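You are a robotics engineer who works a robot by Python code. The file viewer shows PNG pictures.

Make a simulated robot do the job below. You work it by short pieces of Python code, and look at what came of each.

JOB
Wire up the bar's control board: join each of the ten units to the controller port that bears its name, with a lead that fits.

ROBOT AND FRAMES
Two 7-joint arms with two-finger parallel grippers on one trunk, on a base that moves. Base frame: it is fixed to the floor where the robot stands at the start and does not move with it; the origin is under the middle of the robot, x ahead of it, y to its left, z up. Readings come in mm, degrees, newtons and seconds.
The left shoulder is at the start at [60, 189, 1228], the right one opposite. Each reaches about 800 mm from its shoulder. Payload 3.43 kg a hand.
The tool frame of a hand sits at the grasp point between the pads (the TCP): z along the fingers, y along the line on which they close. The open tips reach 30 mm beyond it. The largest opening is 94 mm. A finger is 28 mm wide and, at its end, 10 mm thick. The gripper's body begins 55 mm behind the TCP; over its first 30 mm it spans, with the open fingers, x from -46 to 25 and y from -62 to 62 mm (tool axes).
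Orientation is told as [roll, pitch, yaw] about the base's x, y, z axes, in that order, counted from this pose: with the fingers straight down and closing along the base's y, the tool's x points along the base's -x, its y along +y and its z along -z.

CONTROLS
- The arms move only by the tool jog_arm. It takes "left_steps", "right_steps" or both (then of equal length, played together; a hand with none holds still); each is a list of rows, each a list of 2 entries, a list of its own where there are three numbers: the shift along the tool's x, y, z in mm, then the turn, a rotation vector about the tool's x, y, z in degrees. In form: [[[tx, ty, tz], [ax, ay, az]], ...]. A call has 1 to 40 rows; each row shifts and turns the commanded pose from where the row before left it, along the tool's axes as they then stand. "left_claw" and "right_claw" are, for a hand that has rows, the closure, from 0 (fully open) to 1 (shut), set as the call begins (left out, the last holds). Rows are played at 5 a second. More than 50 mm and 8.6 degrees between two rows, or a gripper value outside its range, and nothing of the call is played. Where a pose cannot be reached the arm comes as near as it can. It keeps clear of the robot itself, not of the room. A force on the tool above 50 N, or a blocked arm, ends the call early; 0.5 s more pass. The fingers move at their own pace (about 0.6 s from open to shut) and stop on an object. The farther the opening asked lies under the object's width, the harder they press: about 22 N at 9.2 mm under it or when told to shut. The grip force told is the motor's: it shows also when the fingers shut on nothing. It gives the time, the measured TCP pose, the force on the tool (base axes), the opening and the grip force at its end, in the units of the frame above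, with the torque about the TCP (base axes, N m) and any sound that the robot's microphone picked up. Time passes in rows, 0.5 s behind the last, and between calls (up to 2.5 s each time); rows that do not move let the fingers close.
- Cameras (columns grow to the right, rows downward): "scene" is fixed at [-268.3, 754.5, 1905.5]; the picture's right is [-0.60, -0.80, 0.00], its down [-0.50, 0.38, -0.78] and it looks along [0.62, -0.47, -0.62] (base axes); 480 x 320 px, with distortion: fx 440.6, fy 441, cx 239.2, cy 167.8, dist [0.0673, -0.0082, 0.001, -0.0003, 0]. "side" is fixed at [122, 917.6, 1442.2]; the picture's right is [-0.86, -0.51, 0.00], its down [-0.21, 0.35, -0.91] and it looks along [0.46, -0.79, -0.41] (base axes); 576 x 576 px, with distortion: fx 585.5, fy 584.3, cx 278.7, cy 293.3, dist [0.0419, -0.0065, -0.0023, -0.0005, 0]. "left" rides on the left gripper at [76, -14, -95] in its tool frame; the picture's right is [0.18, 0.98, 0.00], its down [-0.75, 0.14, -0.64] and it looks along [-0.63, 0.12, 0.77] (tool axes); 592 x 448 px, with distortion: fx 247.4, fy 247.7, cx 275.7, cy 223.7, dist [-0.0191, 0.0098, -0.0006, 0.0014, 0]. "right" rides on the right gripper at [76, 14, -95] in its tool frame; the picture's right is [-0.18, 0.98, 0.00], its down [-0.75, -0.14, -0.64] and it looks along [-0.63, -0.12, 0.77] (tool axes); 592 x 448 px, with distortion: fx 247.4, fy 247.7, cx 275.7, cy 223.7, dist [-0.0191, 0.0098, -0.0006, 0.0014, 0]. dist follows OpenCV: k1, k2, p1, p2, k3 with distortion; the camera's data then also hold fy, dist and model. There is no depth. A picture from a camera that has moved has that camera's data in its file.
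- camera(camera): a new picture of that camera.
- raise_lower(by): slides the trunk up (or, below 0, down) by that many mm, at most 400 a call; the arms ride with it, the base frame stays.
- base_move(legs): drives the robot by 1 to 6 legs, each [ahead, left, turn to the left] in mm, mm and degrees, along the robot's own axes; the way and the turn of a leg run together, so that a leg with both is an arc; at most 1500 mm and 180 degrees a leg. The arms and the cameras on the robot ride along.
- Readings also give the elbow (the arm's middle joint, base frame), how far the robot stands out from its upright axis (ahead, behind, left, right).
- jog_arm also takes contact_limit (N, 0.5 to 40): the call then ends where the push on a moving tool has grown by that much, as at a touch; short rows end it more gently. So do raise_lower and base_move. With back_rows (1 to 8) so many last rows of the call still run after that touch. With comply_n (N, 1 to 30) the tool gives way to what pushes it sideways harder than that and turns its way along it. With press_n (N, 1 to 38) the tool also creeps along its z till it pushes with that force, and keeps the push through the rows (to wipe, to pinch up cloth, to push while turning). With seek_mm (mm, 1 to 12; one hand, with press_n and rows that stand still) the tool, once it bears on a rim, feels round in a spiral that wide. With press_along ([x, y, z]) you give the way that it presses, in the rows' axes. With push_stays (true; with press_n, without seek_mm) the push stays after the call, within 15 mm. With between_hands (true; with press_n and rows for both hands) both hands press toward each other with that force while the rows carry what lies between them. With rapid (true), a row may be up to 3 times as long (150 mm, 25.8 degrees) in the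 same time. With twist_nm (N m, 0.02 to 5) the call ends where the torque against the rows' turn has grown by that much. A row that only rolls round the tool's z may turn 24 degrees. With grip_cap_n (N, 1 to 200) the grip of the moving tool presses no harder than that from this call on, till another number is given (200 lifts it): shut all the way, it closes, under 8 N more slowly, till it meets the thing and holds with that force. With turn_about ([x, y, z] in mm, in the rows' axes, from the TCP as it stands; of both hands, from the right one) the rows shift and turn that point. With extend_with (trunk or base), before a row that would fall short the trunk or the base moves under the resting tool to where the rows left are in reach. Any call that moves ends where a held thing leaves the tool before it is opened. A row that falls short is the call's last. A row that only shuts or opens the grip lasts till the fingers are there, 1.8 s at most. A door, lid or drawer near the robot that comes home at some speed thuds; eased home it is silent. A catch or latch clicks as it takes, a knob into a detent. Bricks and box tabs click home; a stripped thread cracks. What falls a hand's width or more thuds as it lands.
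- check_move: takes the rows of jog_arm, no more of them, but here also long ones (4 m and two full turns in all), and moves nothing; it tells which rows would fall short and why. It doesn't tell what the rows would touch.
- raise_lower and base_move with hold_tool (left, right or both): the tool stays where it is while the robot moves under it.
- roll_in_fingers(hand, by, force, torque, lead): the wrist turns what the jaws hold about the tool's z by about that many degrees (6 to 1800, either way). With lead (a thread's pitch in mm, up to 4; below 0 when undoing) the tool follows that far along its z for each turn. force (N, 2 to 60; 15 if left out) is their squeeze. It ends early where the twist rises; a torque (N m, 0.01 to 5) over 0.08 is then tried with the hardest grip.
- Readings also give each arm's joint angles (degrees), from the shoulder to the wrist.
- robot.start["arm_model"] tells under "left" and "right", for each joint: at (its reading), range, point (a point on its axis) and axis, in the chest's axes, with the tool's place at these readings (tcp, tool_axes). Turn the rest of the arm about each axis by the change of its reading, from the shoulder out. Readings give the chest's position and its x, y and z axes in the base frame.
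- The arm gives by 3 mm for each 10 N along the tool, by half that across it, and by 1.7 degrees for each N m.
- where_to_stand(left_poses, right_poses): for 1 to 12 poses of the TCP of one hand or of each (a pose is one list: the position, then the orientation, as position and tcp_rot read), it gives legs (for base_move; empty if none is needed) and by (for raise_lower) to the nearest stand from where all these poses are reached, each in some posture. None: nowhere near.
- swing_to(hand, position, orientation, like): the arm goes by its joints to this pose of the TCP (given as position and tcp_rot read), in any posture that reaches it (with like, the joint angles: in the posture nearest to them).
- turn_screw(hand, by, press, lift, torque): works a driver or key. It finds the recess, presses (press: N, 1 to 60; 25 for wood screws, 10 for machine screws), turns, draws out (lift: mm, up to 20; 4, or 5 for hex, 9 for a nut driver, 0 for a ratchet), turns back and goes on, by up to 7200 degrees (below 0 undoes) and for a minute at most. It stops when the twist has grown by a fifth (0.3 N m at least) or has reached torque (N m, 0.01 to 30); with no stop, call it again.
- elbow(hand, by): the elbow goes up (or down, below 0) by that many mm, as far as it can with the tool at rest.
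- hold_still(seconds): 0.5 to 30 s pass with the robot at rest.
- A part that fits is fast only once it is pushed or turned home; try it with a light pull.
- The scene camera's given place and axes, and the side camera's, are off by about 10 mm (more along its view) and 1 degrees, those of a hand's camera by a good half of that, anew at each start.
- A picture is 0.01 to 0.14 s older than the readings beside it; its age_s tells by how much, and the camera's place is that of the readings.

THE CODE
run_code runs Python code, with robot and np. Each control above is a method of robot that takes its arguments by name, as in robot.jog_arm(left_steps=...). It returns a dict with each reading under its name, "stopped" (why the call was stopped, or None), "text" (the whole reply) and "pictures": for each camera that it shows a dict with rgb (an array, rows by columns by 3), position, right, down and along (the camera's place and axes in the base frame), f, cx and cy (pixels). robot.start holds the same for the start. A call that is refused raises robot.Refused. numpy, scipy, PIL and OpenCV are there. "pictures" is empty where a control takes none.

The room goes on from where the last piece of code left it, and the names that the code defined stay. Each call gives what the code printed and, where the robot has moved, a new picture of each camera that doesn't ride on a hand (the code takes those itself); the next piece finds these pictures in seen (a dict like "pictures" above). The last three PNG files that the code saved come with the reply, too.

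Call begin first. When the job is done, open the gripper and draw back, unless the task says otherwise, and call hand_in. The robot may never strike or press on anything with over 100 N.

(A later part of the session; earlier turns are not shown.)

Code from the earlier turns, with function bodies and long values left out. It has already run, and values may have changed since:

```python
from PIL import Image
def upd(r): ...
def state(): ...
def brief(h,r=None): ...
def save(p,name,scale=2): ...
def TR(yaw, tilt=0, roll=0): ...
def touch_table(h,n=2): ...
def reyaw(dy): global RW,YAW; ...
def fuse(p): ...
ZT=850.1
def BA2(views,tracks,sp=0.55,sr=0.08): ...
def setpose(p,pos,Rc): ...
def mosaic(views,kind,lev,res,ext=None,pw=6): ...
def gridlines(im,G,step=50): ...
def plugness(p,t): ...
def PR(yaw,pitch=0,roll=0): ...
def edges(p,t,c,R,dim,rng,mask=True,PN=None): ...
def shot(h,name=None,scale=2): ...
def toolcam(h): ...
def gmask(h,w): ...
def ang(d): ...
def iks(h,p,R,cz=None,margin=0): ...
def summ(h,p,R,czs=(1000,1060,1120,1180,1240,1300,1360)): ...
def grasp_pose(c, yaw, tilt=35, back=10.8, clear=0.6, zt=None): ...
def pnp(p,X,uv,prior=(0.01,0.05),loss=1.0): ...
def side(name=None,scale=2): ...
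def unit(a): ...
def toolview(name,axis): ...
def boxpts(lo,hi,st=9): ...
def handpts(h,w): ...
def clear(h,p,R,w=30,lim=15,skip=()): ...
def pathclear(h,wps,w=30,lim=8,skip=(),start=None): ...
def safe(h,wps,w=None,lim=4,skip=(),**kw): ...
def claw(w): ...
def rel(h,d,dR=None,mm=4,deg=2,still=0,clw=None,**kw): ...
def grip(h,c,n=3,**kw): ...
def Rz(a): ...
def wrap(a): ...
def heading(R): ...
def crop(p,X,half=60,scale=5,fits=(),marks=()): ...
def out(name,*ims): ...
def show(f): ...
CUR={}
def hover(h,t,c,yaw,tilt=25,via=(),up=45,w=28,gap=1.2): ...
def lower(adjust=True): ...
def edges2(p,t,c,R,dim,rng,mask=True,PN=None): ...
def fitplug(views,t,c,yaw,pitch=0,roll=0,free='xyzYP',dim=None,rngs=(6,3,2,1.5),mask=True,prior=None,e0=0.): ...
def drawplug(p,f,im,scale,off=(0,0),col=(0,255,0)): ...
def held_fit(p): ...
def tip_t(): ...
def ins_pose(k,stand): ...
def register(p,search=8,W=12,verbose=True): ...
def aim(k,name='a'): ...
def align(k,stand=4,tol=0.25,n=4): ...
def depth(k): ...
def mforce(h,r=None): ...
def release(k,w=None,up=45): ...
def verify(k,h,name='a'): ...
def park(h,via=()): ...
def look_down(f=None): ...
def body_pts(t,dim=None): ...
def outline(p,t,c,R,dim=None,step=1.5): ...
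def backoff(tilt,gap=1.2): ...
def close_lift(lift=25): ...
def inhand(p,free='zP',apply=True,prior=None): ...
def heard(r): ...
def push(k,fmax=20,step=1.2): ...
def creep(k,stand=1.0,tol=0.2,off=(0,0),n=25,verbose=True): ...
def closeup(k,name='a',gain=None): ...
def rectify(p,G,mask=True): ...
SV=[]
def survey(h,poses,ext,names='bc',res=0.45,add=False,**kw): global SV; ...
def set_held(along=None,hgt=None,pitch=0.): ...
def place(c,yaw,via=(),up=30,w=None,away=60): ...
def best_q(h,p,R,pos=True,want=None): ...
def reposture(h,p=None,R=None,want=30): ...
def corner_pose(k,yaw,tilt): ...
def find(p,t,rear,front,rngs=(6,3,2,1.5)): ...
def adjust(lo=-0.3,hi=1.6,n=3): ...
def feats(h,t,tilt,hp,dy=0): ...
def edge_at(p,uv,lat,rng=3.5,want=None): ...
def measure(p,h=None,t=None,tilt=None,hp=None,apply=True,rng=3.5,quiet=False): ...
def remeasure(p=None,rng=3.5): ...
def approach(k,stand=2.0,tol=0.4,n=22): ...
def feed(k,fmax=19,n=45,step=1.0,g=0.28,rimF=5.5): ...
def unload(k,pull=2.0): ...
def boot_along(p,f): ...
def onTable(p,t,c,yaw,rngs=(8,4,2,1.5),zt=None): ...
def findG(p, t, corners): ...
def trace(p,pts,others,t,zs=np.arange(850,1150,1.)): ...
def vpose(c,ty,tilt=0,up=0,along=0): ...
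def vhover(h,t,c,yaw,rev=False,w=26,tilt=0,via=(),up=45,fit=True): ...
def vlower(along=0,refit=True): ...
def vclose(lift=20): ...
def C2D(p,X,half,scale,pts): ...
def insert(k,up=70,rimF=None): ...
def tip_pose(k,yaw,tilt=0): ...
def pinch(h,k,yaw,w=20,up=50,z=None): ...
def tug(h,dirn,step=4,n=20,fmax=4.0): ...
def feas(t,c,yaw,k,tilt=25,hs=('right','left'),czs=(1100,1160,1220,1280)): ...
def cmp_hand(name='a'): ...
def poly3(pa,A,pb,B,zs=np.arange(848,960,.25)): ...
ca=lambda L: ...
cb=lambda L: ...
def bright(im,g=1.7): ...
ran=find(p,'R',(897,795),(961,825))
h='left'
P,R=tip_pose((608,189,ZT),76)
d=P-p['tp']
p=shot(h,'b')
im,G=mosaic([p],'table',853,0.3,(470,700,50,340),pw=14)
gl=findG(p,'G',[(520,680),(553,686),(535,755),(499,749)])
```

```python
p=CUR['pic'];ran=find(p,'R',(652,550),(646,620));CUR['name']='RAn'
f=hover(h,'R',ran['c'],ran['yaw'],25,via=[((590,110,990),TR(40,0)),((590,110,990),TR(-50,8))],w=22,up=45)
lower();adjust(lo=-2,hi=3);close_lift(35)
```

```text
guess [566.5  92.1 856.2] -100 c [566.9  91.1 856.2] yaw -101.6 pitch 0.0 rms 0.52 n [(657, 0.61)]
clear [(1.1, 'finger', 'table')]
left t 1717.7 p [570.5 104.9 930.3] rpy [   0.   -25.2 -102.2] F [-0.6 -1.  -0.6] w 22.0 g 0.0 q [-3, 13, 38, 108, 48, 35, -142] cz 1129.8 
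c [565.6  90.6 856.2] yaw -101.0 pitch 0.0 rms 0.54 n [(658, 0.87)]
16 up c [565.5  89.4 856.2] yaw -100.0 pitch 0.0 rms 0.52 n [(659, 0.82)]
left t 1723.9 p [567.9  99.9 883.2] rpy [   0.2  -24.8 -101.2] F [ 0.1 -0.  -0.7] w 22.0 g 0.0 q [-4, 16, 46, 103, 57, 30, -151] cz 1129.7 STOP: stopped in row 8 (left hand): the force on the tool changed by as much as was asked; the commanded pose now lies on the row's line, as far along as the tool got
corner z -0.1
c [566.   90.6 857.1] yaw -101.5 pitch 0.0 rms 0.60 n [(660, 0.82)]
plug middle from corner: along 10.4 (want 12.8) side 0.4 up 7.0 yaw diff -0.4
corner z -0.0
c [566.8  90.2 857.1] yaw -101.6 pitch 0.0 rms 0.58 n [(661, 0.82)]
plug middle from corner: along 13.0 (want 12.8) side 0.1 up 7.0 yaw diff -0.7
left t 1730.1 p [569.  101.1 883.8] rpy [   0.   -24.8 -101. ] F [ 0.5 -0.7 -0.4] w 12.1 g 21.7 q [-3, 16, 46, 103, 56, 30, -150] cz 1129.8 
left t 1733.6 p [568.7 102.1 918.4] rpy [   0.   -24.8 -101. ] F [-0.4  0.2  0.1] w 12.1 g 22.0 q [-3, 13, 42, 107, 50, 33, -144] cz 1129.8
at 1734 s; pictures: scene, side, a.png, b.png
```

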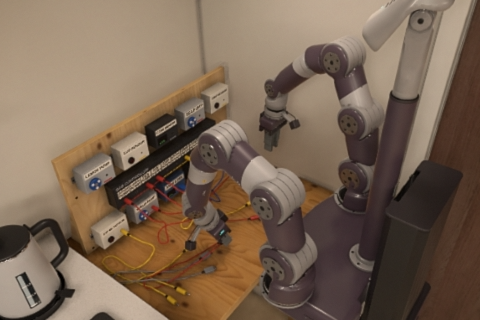

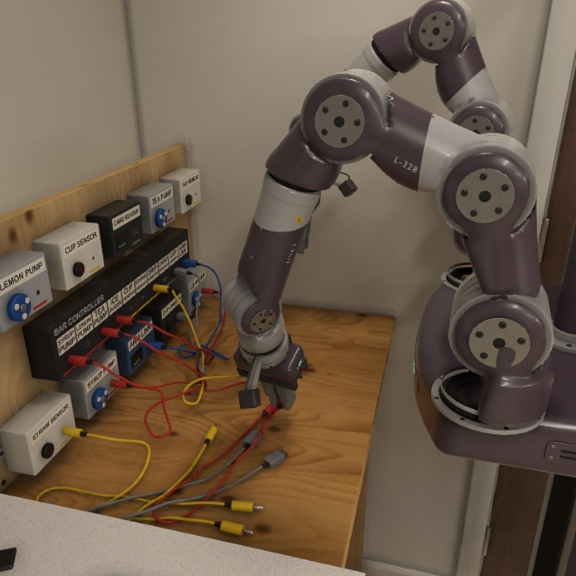

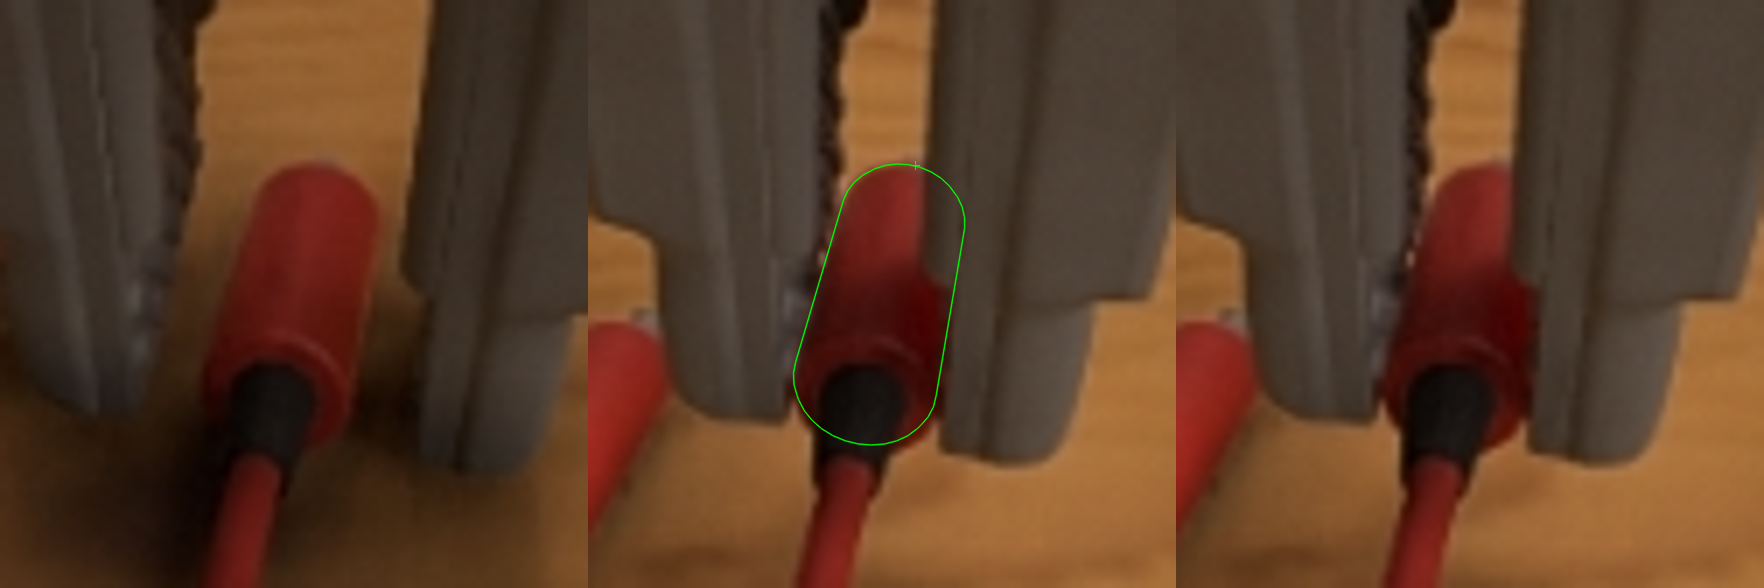

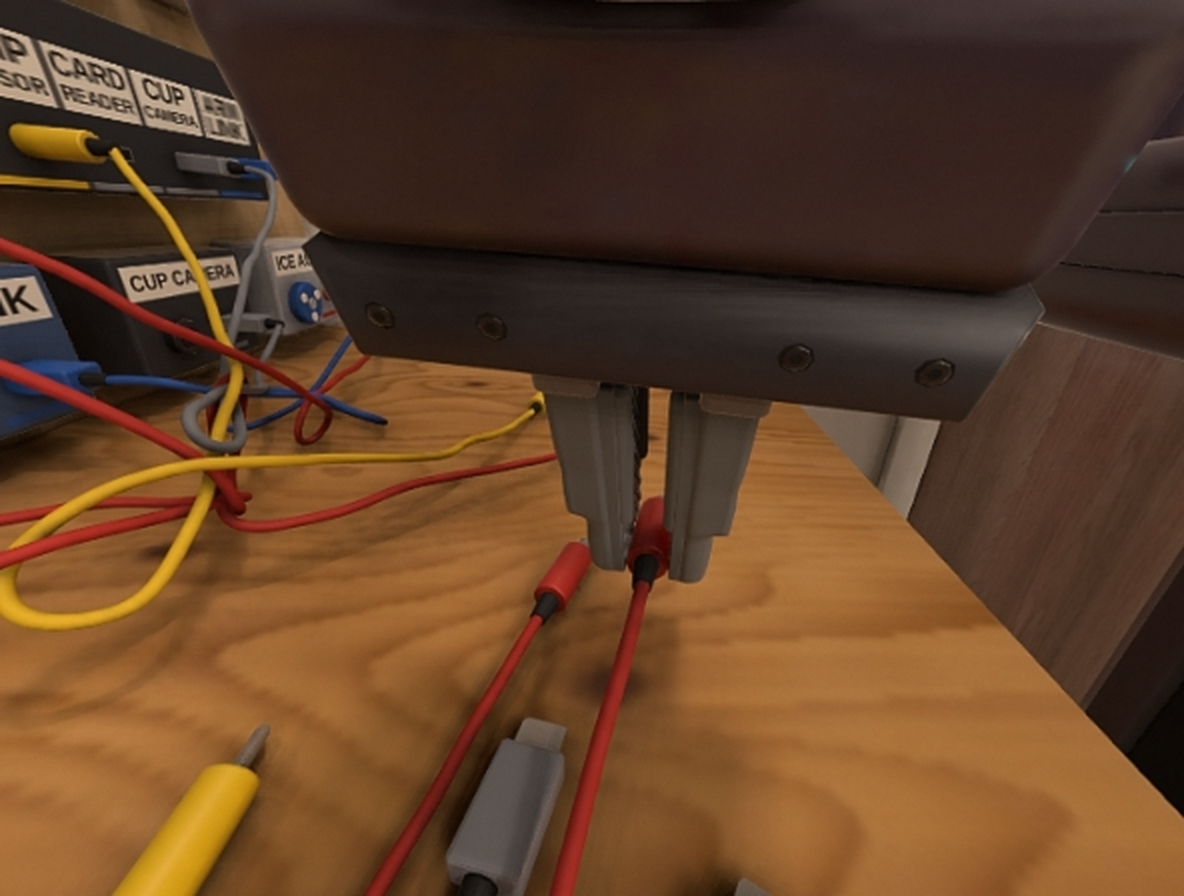

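```python
R=Rz(-95)@CUR['Rt'].T;P=np.array([488,165,856.2])-R@CUR['ct'];print(P,summ(h,P,R,(1060,1100,1130,1170)))
safe(h,[((530,125,925),TR(-100,25)),(P+[0,0,35],R)],contact_limit=3);state();p=shot(h,'b')
```

```text
[489.08 177.92 882.26]  | 1060: q6 28..37 q5 47 q7 -154 | 1100: q6 27..34 q5 51 q7 -159 | 1130: q6 23..33 q5 55 q7 -156 | 1170: q6 23..32 q5 84 q7 141
left t 1738.5 p [487.1 177.4 915. ] rpy [  0.  -25.1 -94.8] F [-0.2 -0.1  0.3] w 12.1 g 22.5 q [16, -2, 53, 119, 53, 30, -161] cz 1128.6
at 1739 s; pictures: scene, side, b.png
```

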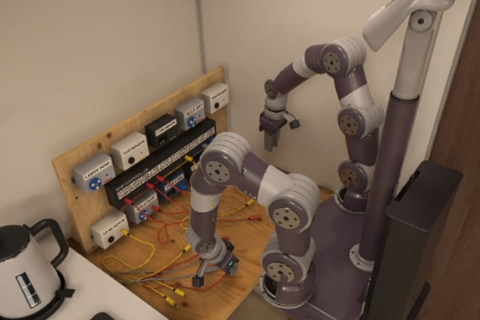

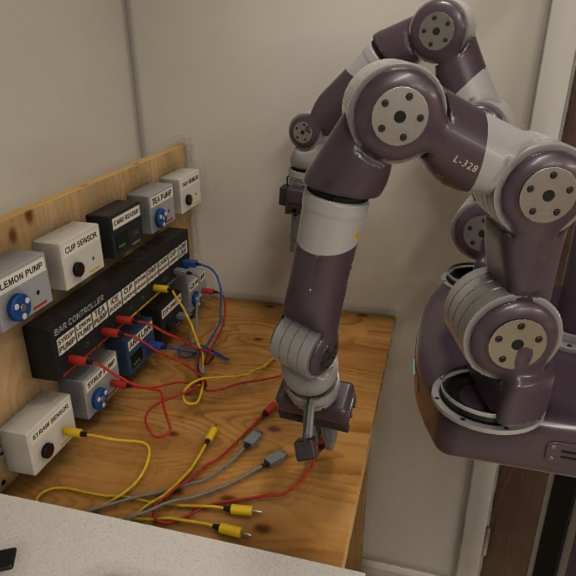

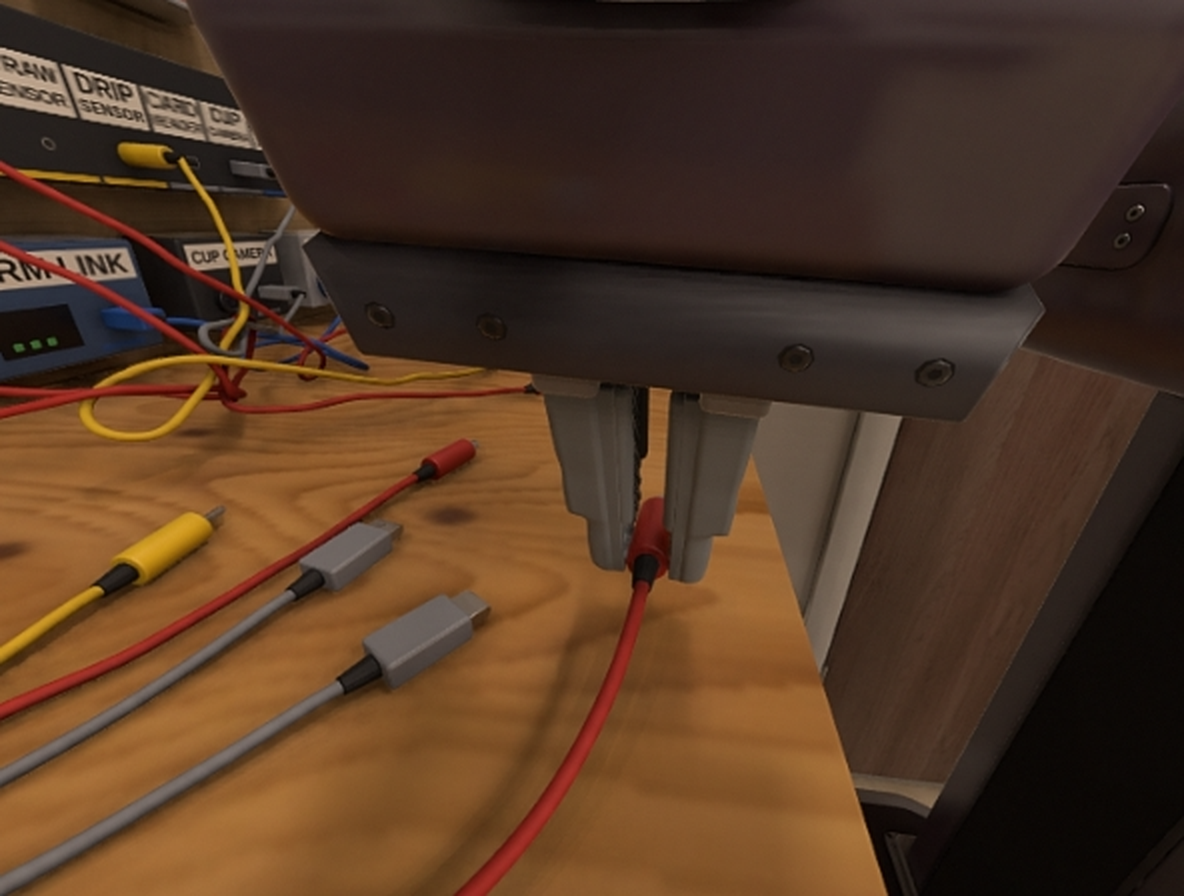

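```python
pp=place([502,160],-92,up=20,w=22,away=70)
safe(h,[((560,190,1000),TR(-40,10))],quiet=True)
survey(h,[((590,200,1020),TR(5,0)),((680,255,1030),TR(0,3))],(450,870,20,390),names='bc')
```

```text
left t 1743.7 p [504.3 174.5 883.8] rpy [  0.  -25.1 -92. ] F [-0.  -0.5 -1.2] w 12.1 g 22.2 q [14, 2, 60, 110, 59, 28, -163] cz 1128.4 STOP: stopped in row 10 (left hand): the force on the tool changed by as much as was asked; the commanded pose now lies on the row's line, as far along as the tool got
[665, 666]
left t 1755.0 p [ 676.5  257.  1027. ] rpy [-0.1 -2.9  0.5] F [ 0.9  0.1 -0.5] w 93.5 g 0.2 q [8, 22, 7, 104, 1, 44, -8] cz 1123.6
at 1755 s; pictures: scene, side, b.png, c.png, a.png
```

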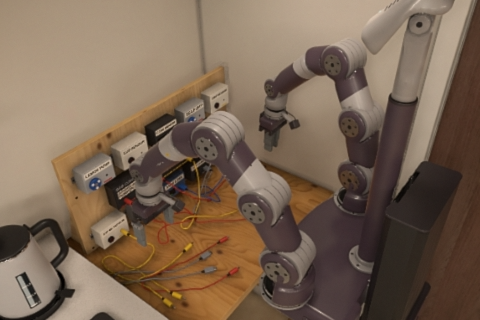

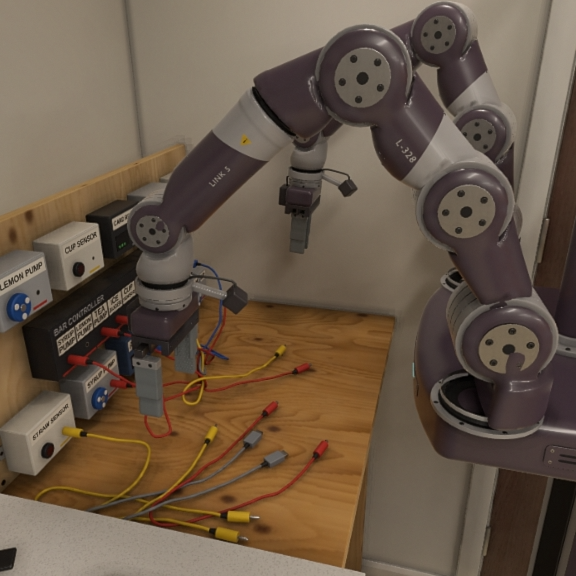

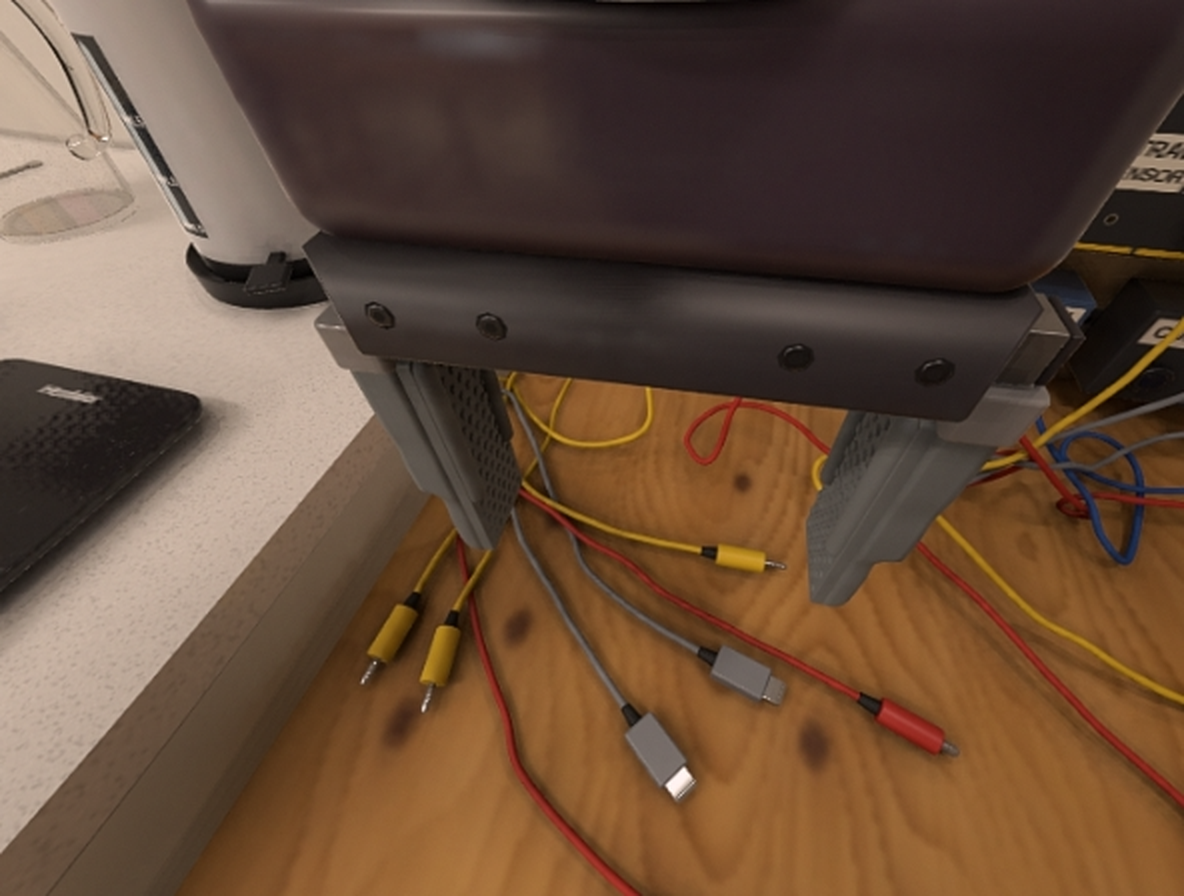

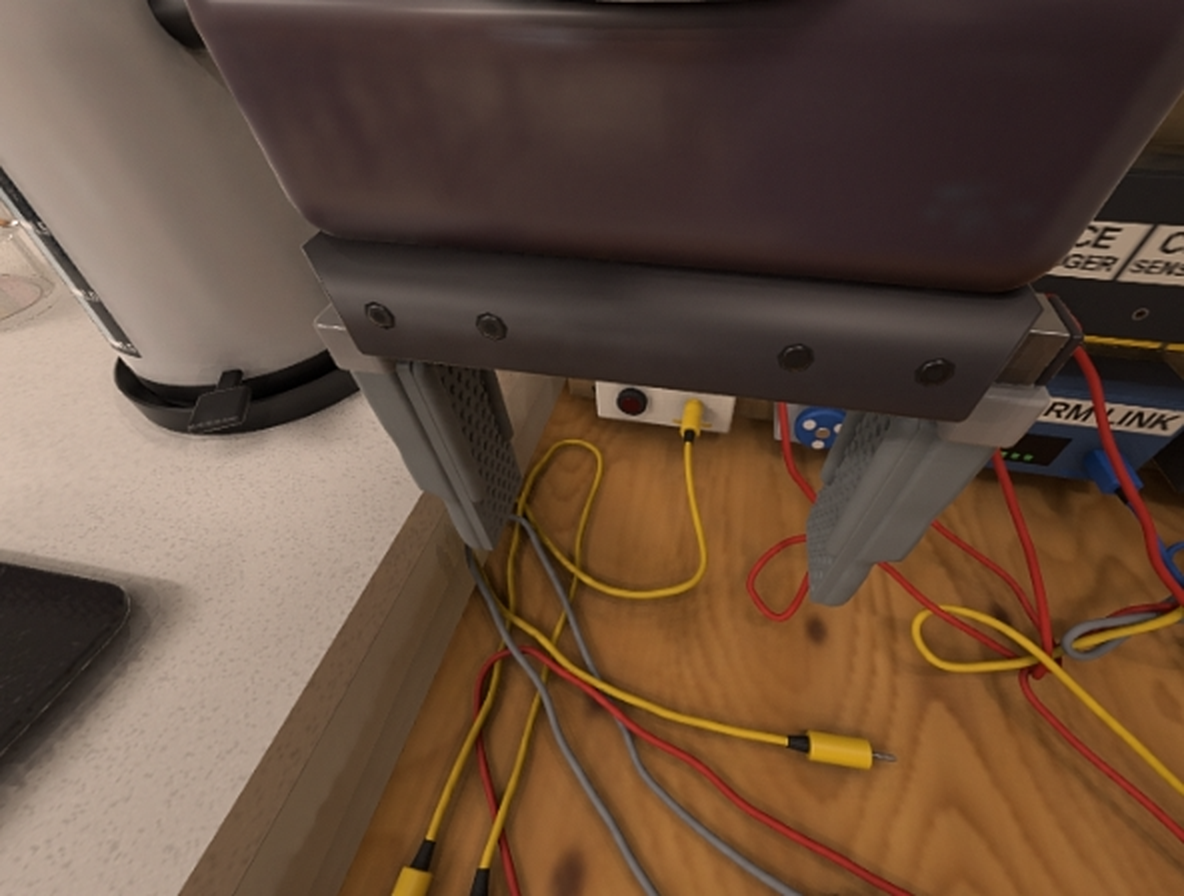

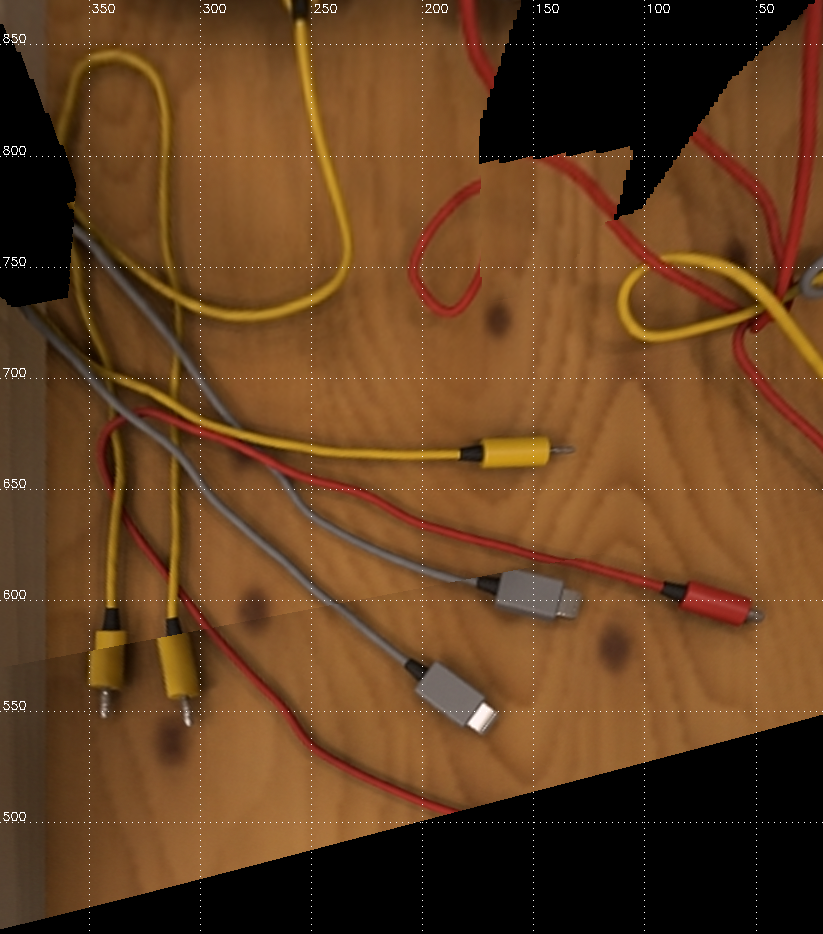

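```python
p=SV[0];gl=findG(p,'G',[(626,731),(651,712),(686,760),(660,781)]);feas('G',gl['c'],gl['yaw'],'c7',tilt=30,hs=('left',))
upd(robot.raise_lower(by=20));state();CUR['name']='GAl'
f=hover(h,'G',gl['c'],gl['yaw'],30,via=[((610,200,1020),TR(-50,10)),((580,200,990),TR(-110,25))],w=26,up=45)
```

```text
guess [558.  187.6 859.8] -127.4 25.714313474600694 c [557.3 187.6 855.1] yaw -126.5 pitch 0.0 rms 0.34 n [(665, 0.82)]
left grasp  | 1100: q6 44..51 q5 26 q7 -161 | 1160: q6 38..51 q5 27 q7 -163 | 1220: q6 38..51 q5 27 q7 -163 | 1280: q6 38..51 q5 27 q7 -163 []
left c7  | 1100: q6 47..51 q5 -21 q7 45 | 1160: q6 39..51 q5 -23 q7 47 | 1220: q6 33..48 q5 -25 q7 50 | 1280: q6 28..43 q5 -29 q7 55 [(1.4, 'finger', 'ctrl'), (3.9, 'block', 'disct3')]
clear [(1.1, 'finger', 'table')]
left t 1761.6 p [566.  200.8 928.9] rpy [   0.   -30.1 -126.7] F [ 0.6 -0.8  0.6] w 26.3 g 0.0 q [13, 28, 27, 104, 26, 48, -162] cz 1144.5 
c [555.3 186.9 855.1] yaw -127.1 pitch 0.0 rms 0.37 n [(667, 0.68)]
at 1762 s; pictures: scene, side, a.png, b.png
```

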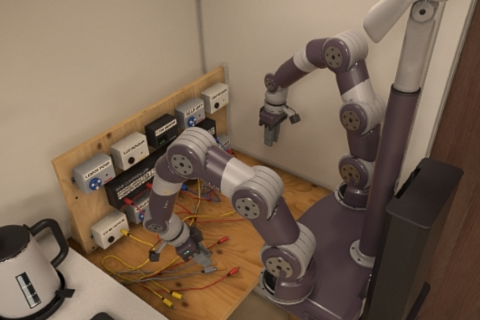

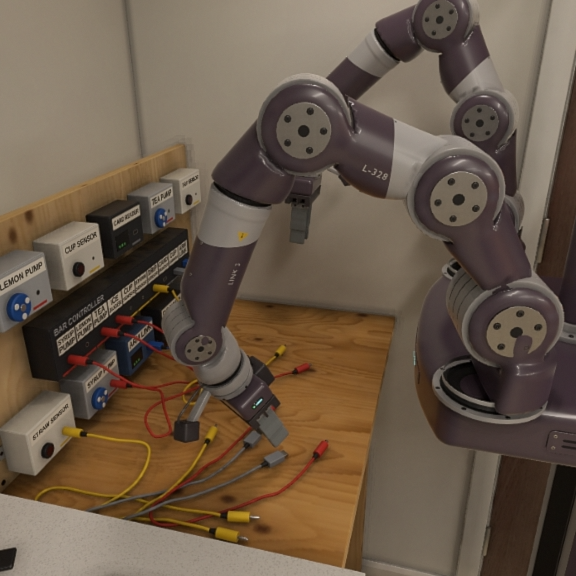

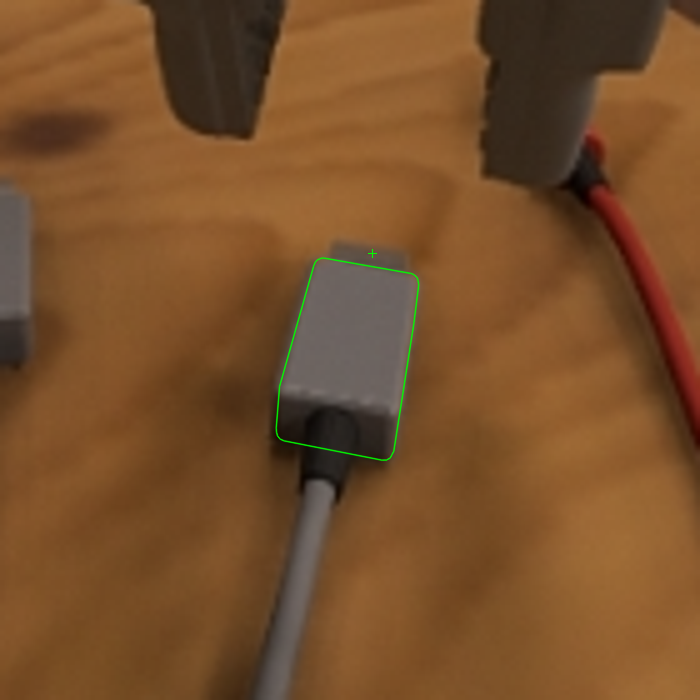

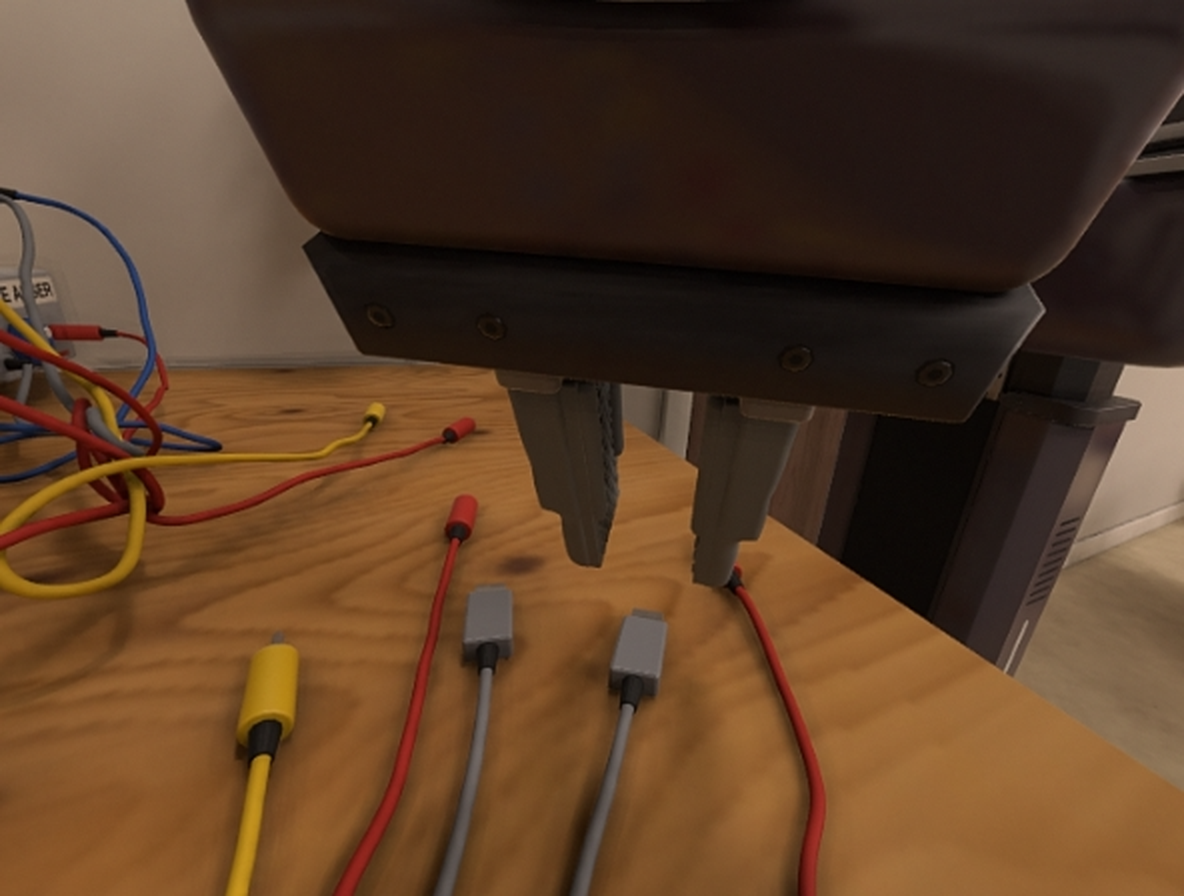

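```python
lower();adjust();close_lift(25)
```

```text
16 up c [555.2 186.7 855.1] yaw -126.7 pitch 0.0 rms 0.47 n [(668, 0.59)]
left t 1767.4 p [562.4 196.7 882.5] rpy [   0.   -30.  -127.3] F [ 1.  -1.1  3.6] w 26.1 g 0.1 q [12, 34, 30, 101, 29, 42, -166] cz 1144.5 STOP: stopped in row 10 (left hand): the force on the tool changed by as much as was asked; the commanded pose now lies on the row's line, as far along as the tool got
corner z -0.2
c [554.7 186.6 855.9] yaw -127.6 pitch 0.0 rms 0.56 n [(669, 0.59)]
plug middle from corner: along 11.0 (want 11.6) side 1.2 up 6.0 yaw diff -0.3
corner z -0.1
c [555.  186.4 856. ] yaw -126.5 pitch 0.0 rms 0.53 n [(670, 0.6)]
plug middle from corner: along 11.5 (want 11.6) side -0.4 up 6.0 yaw diff 0.8
left t 1773.2 p [563.6 195.6 883.3] rpy [  -0.1  -30.  -127.3] F [-0.4  0.4 -0.1] w 16.0 g 21.5 q [12, 34, 30, 100, 29, 43, -165] cz 1144.5 
left t 1775.8 p [564.7 197.4 908.3] rpy [  -0.1  -30.  -127.3] F [-0.6 -0.6 -0.4] w 16.0 g 22.0 q [12, 31, 29, 102, 27, 45, -163] cz 1144.5
at 1776 s; pictures: scene, side, a.png, b.png
```

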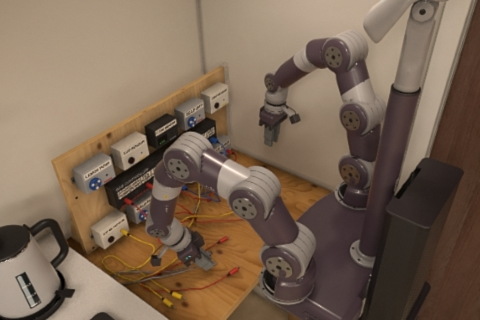

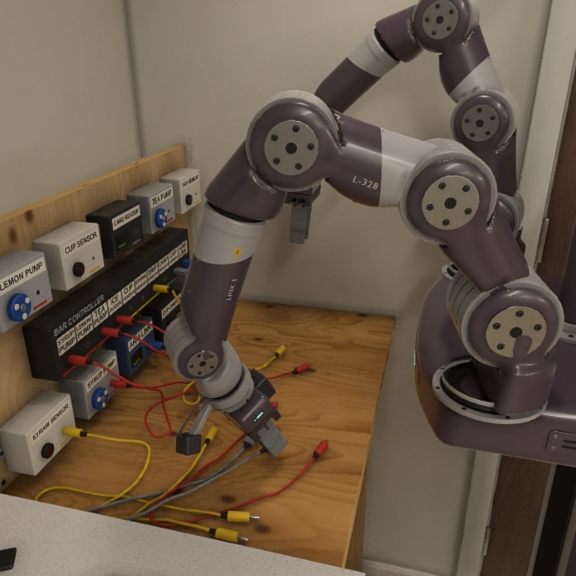

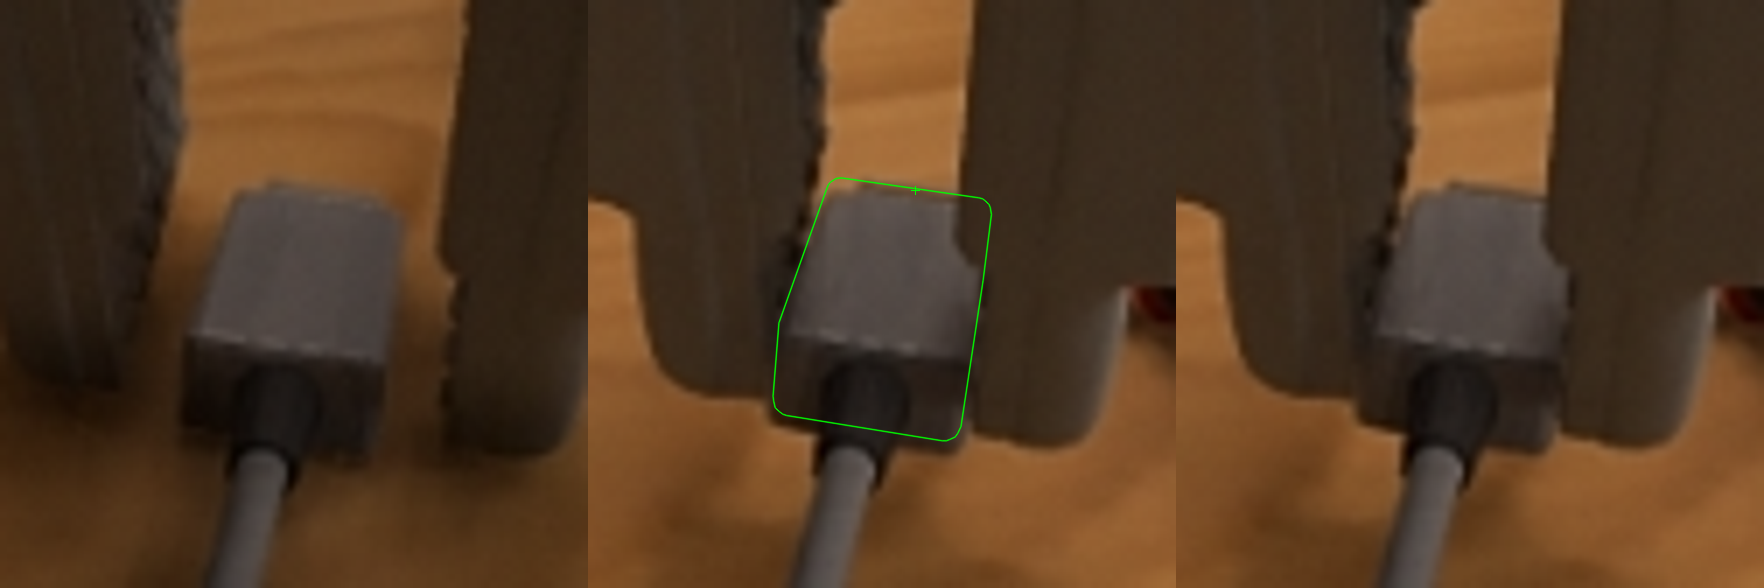

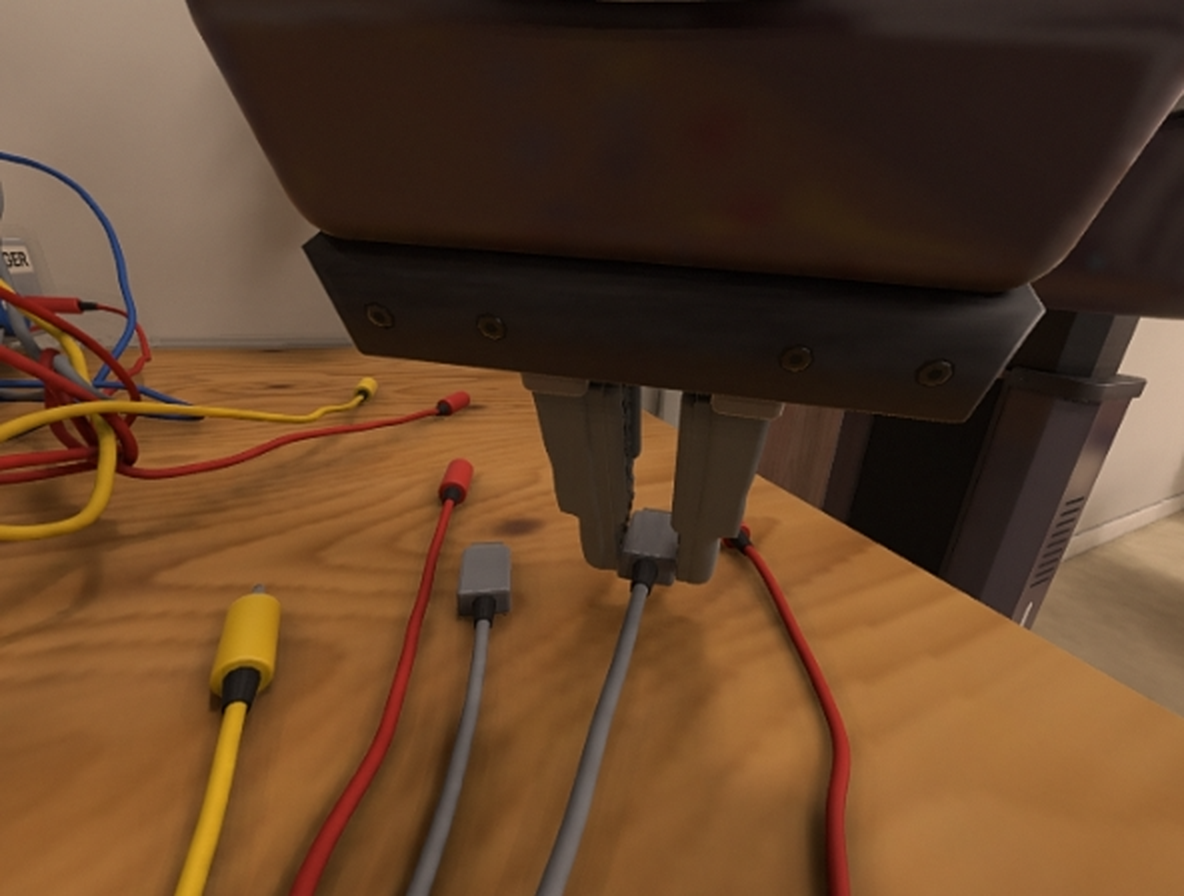

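```python
set_held(11.5,5.4,-1)
safe('right',[((540,-255,1110),TR(0,0))],quiet=True)
upd(robot.raise_lower(by=50,hold_tool=h))
safe(h,[((610,220,1020),TR(-115,30)),((680,190,1100),TR(-75,30)),((690,110,1090),TR(-45,30))],contact_limit=3);state();print(mforce(h))
```

```text
left t 1791.4 p [ 689.8  107.8 1092.4] rpy [ -0.1 -30.  -44.7] F [ 0.4  0.1 -0.2] w 16.0 g 22.3 q [-4, 12, 21, 110, 56, 23, -91] cz 1194.6 
[ 0.01 -0.14 -0.42]
at 1792 s; pictures: scene, side
```

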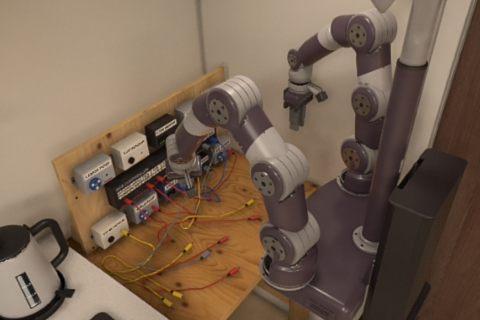

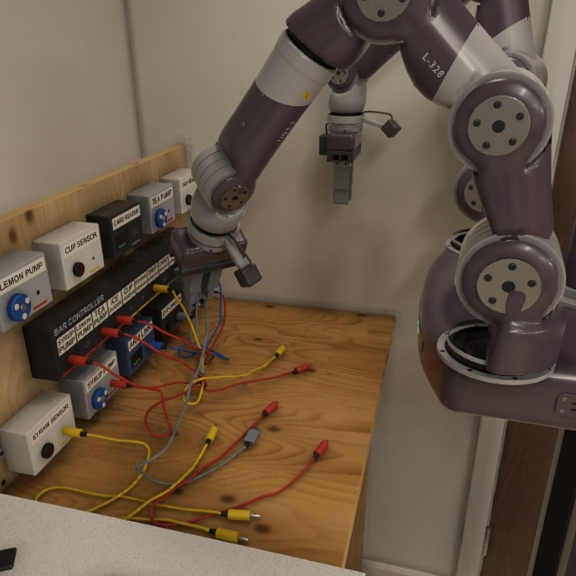

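```python
k='c7';ip,iR=ins_pose(k,22)
safe(h,[((720,10,1060),TR(-22,30)),((745,-70,1035),TR(-5,30))],contact_limit=3);state();sp=side();print(mforce(h))
safe(h,[(ip-[25,0,0],iR),(ip,iR)],contact_limit=3);state();brief(h);print(mforce(h));aim(k,'c');cmp_hand();save(CUR['pic'],'b')
```

```text
left t 1801.8 p [ 745.5  -69.4 1033.6] rpy [  0.1 -29.9  -5.2] F [-0.2  0.3  0.3] w 16.0 g 21.8 q [-36, 25, 41, 66, -36, 26, 61] cz 1191.9 
[-0.26  0.04  0.03]
left t 1805.7 p [ 799.9 -100.  1025.6] rpy [ -0.1 -30.9   0.1] F [ 0.5  0.4 -1.1] w 16.0 g 22.1 q [-36, 42, 31, 50, -32, 35, 60] cz 1191.9 
left t 1806.2 p [ 799.8 -100.2 1025.5] rpy [ -0.1 -30.9   0.1] F [-0.4  0.1 -0.5] w 16.0 g 22.2 q [-36, 42, 31, 50, -32, 35, 60] cz 1191.9 
[-0.15  0.17 -0.03]
register n 139 med 0.11 dtcp [-0.72 -0.01 -0.94] drot [-0.05  0.02 -0.04]
socket - tip [20.98 -1.45 -0.63] axis yaw 0.0 pitch -0.1
at 1806 s; pictures: scene, side, c.png, a.png, b.png
```

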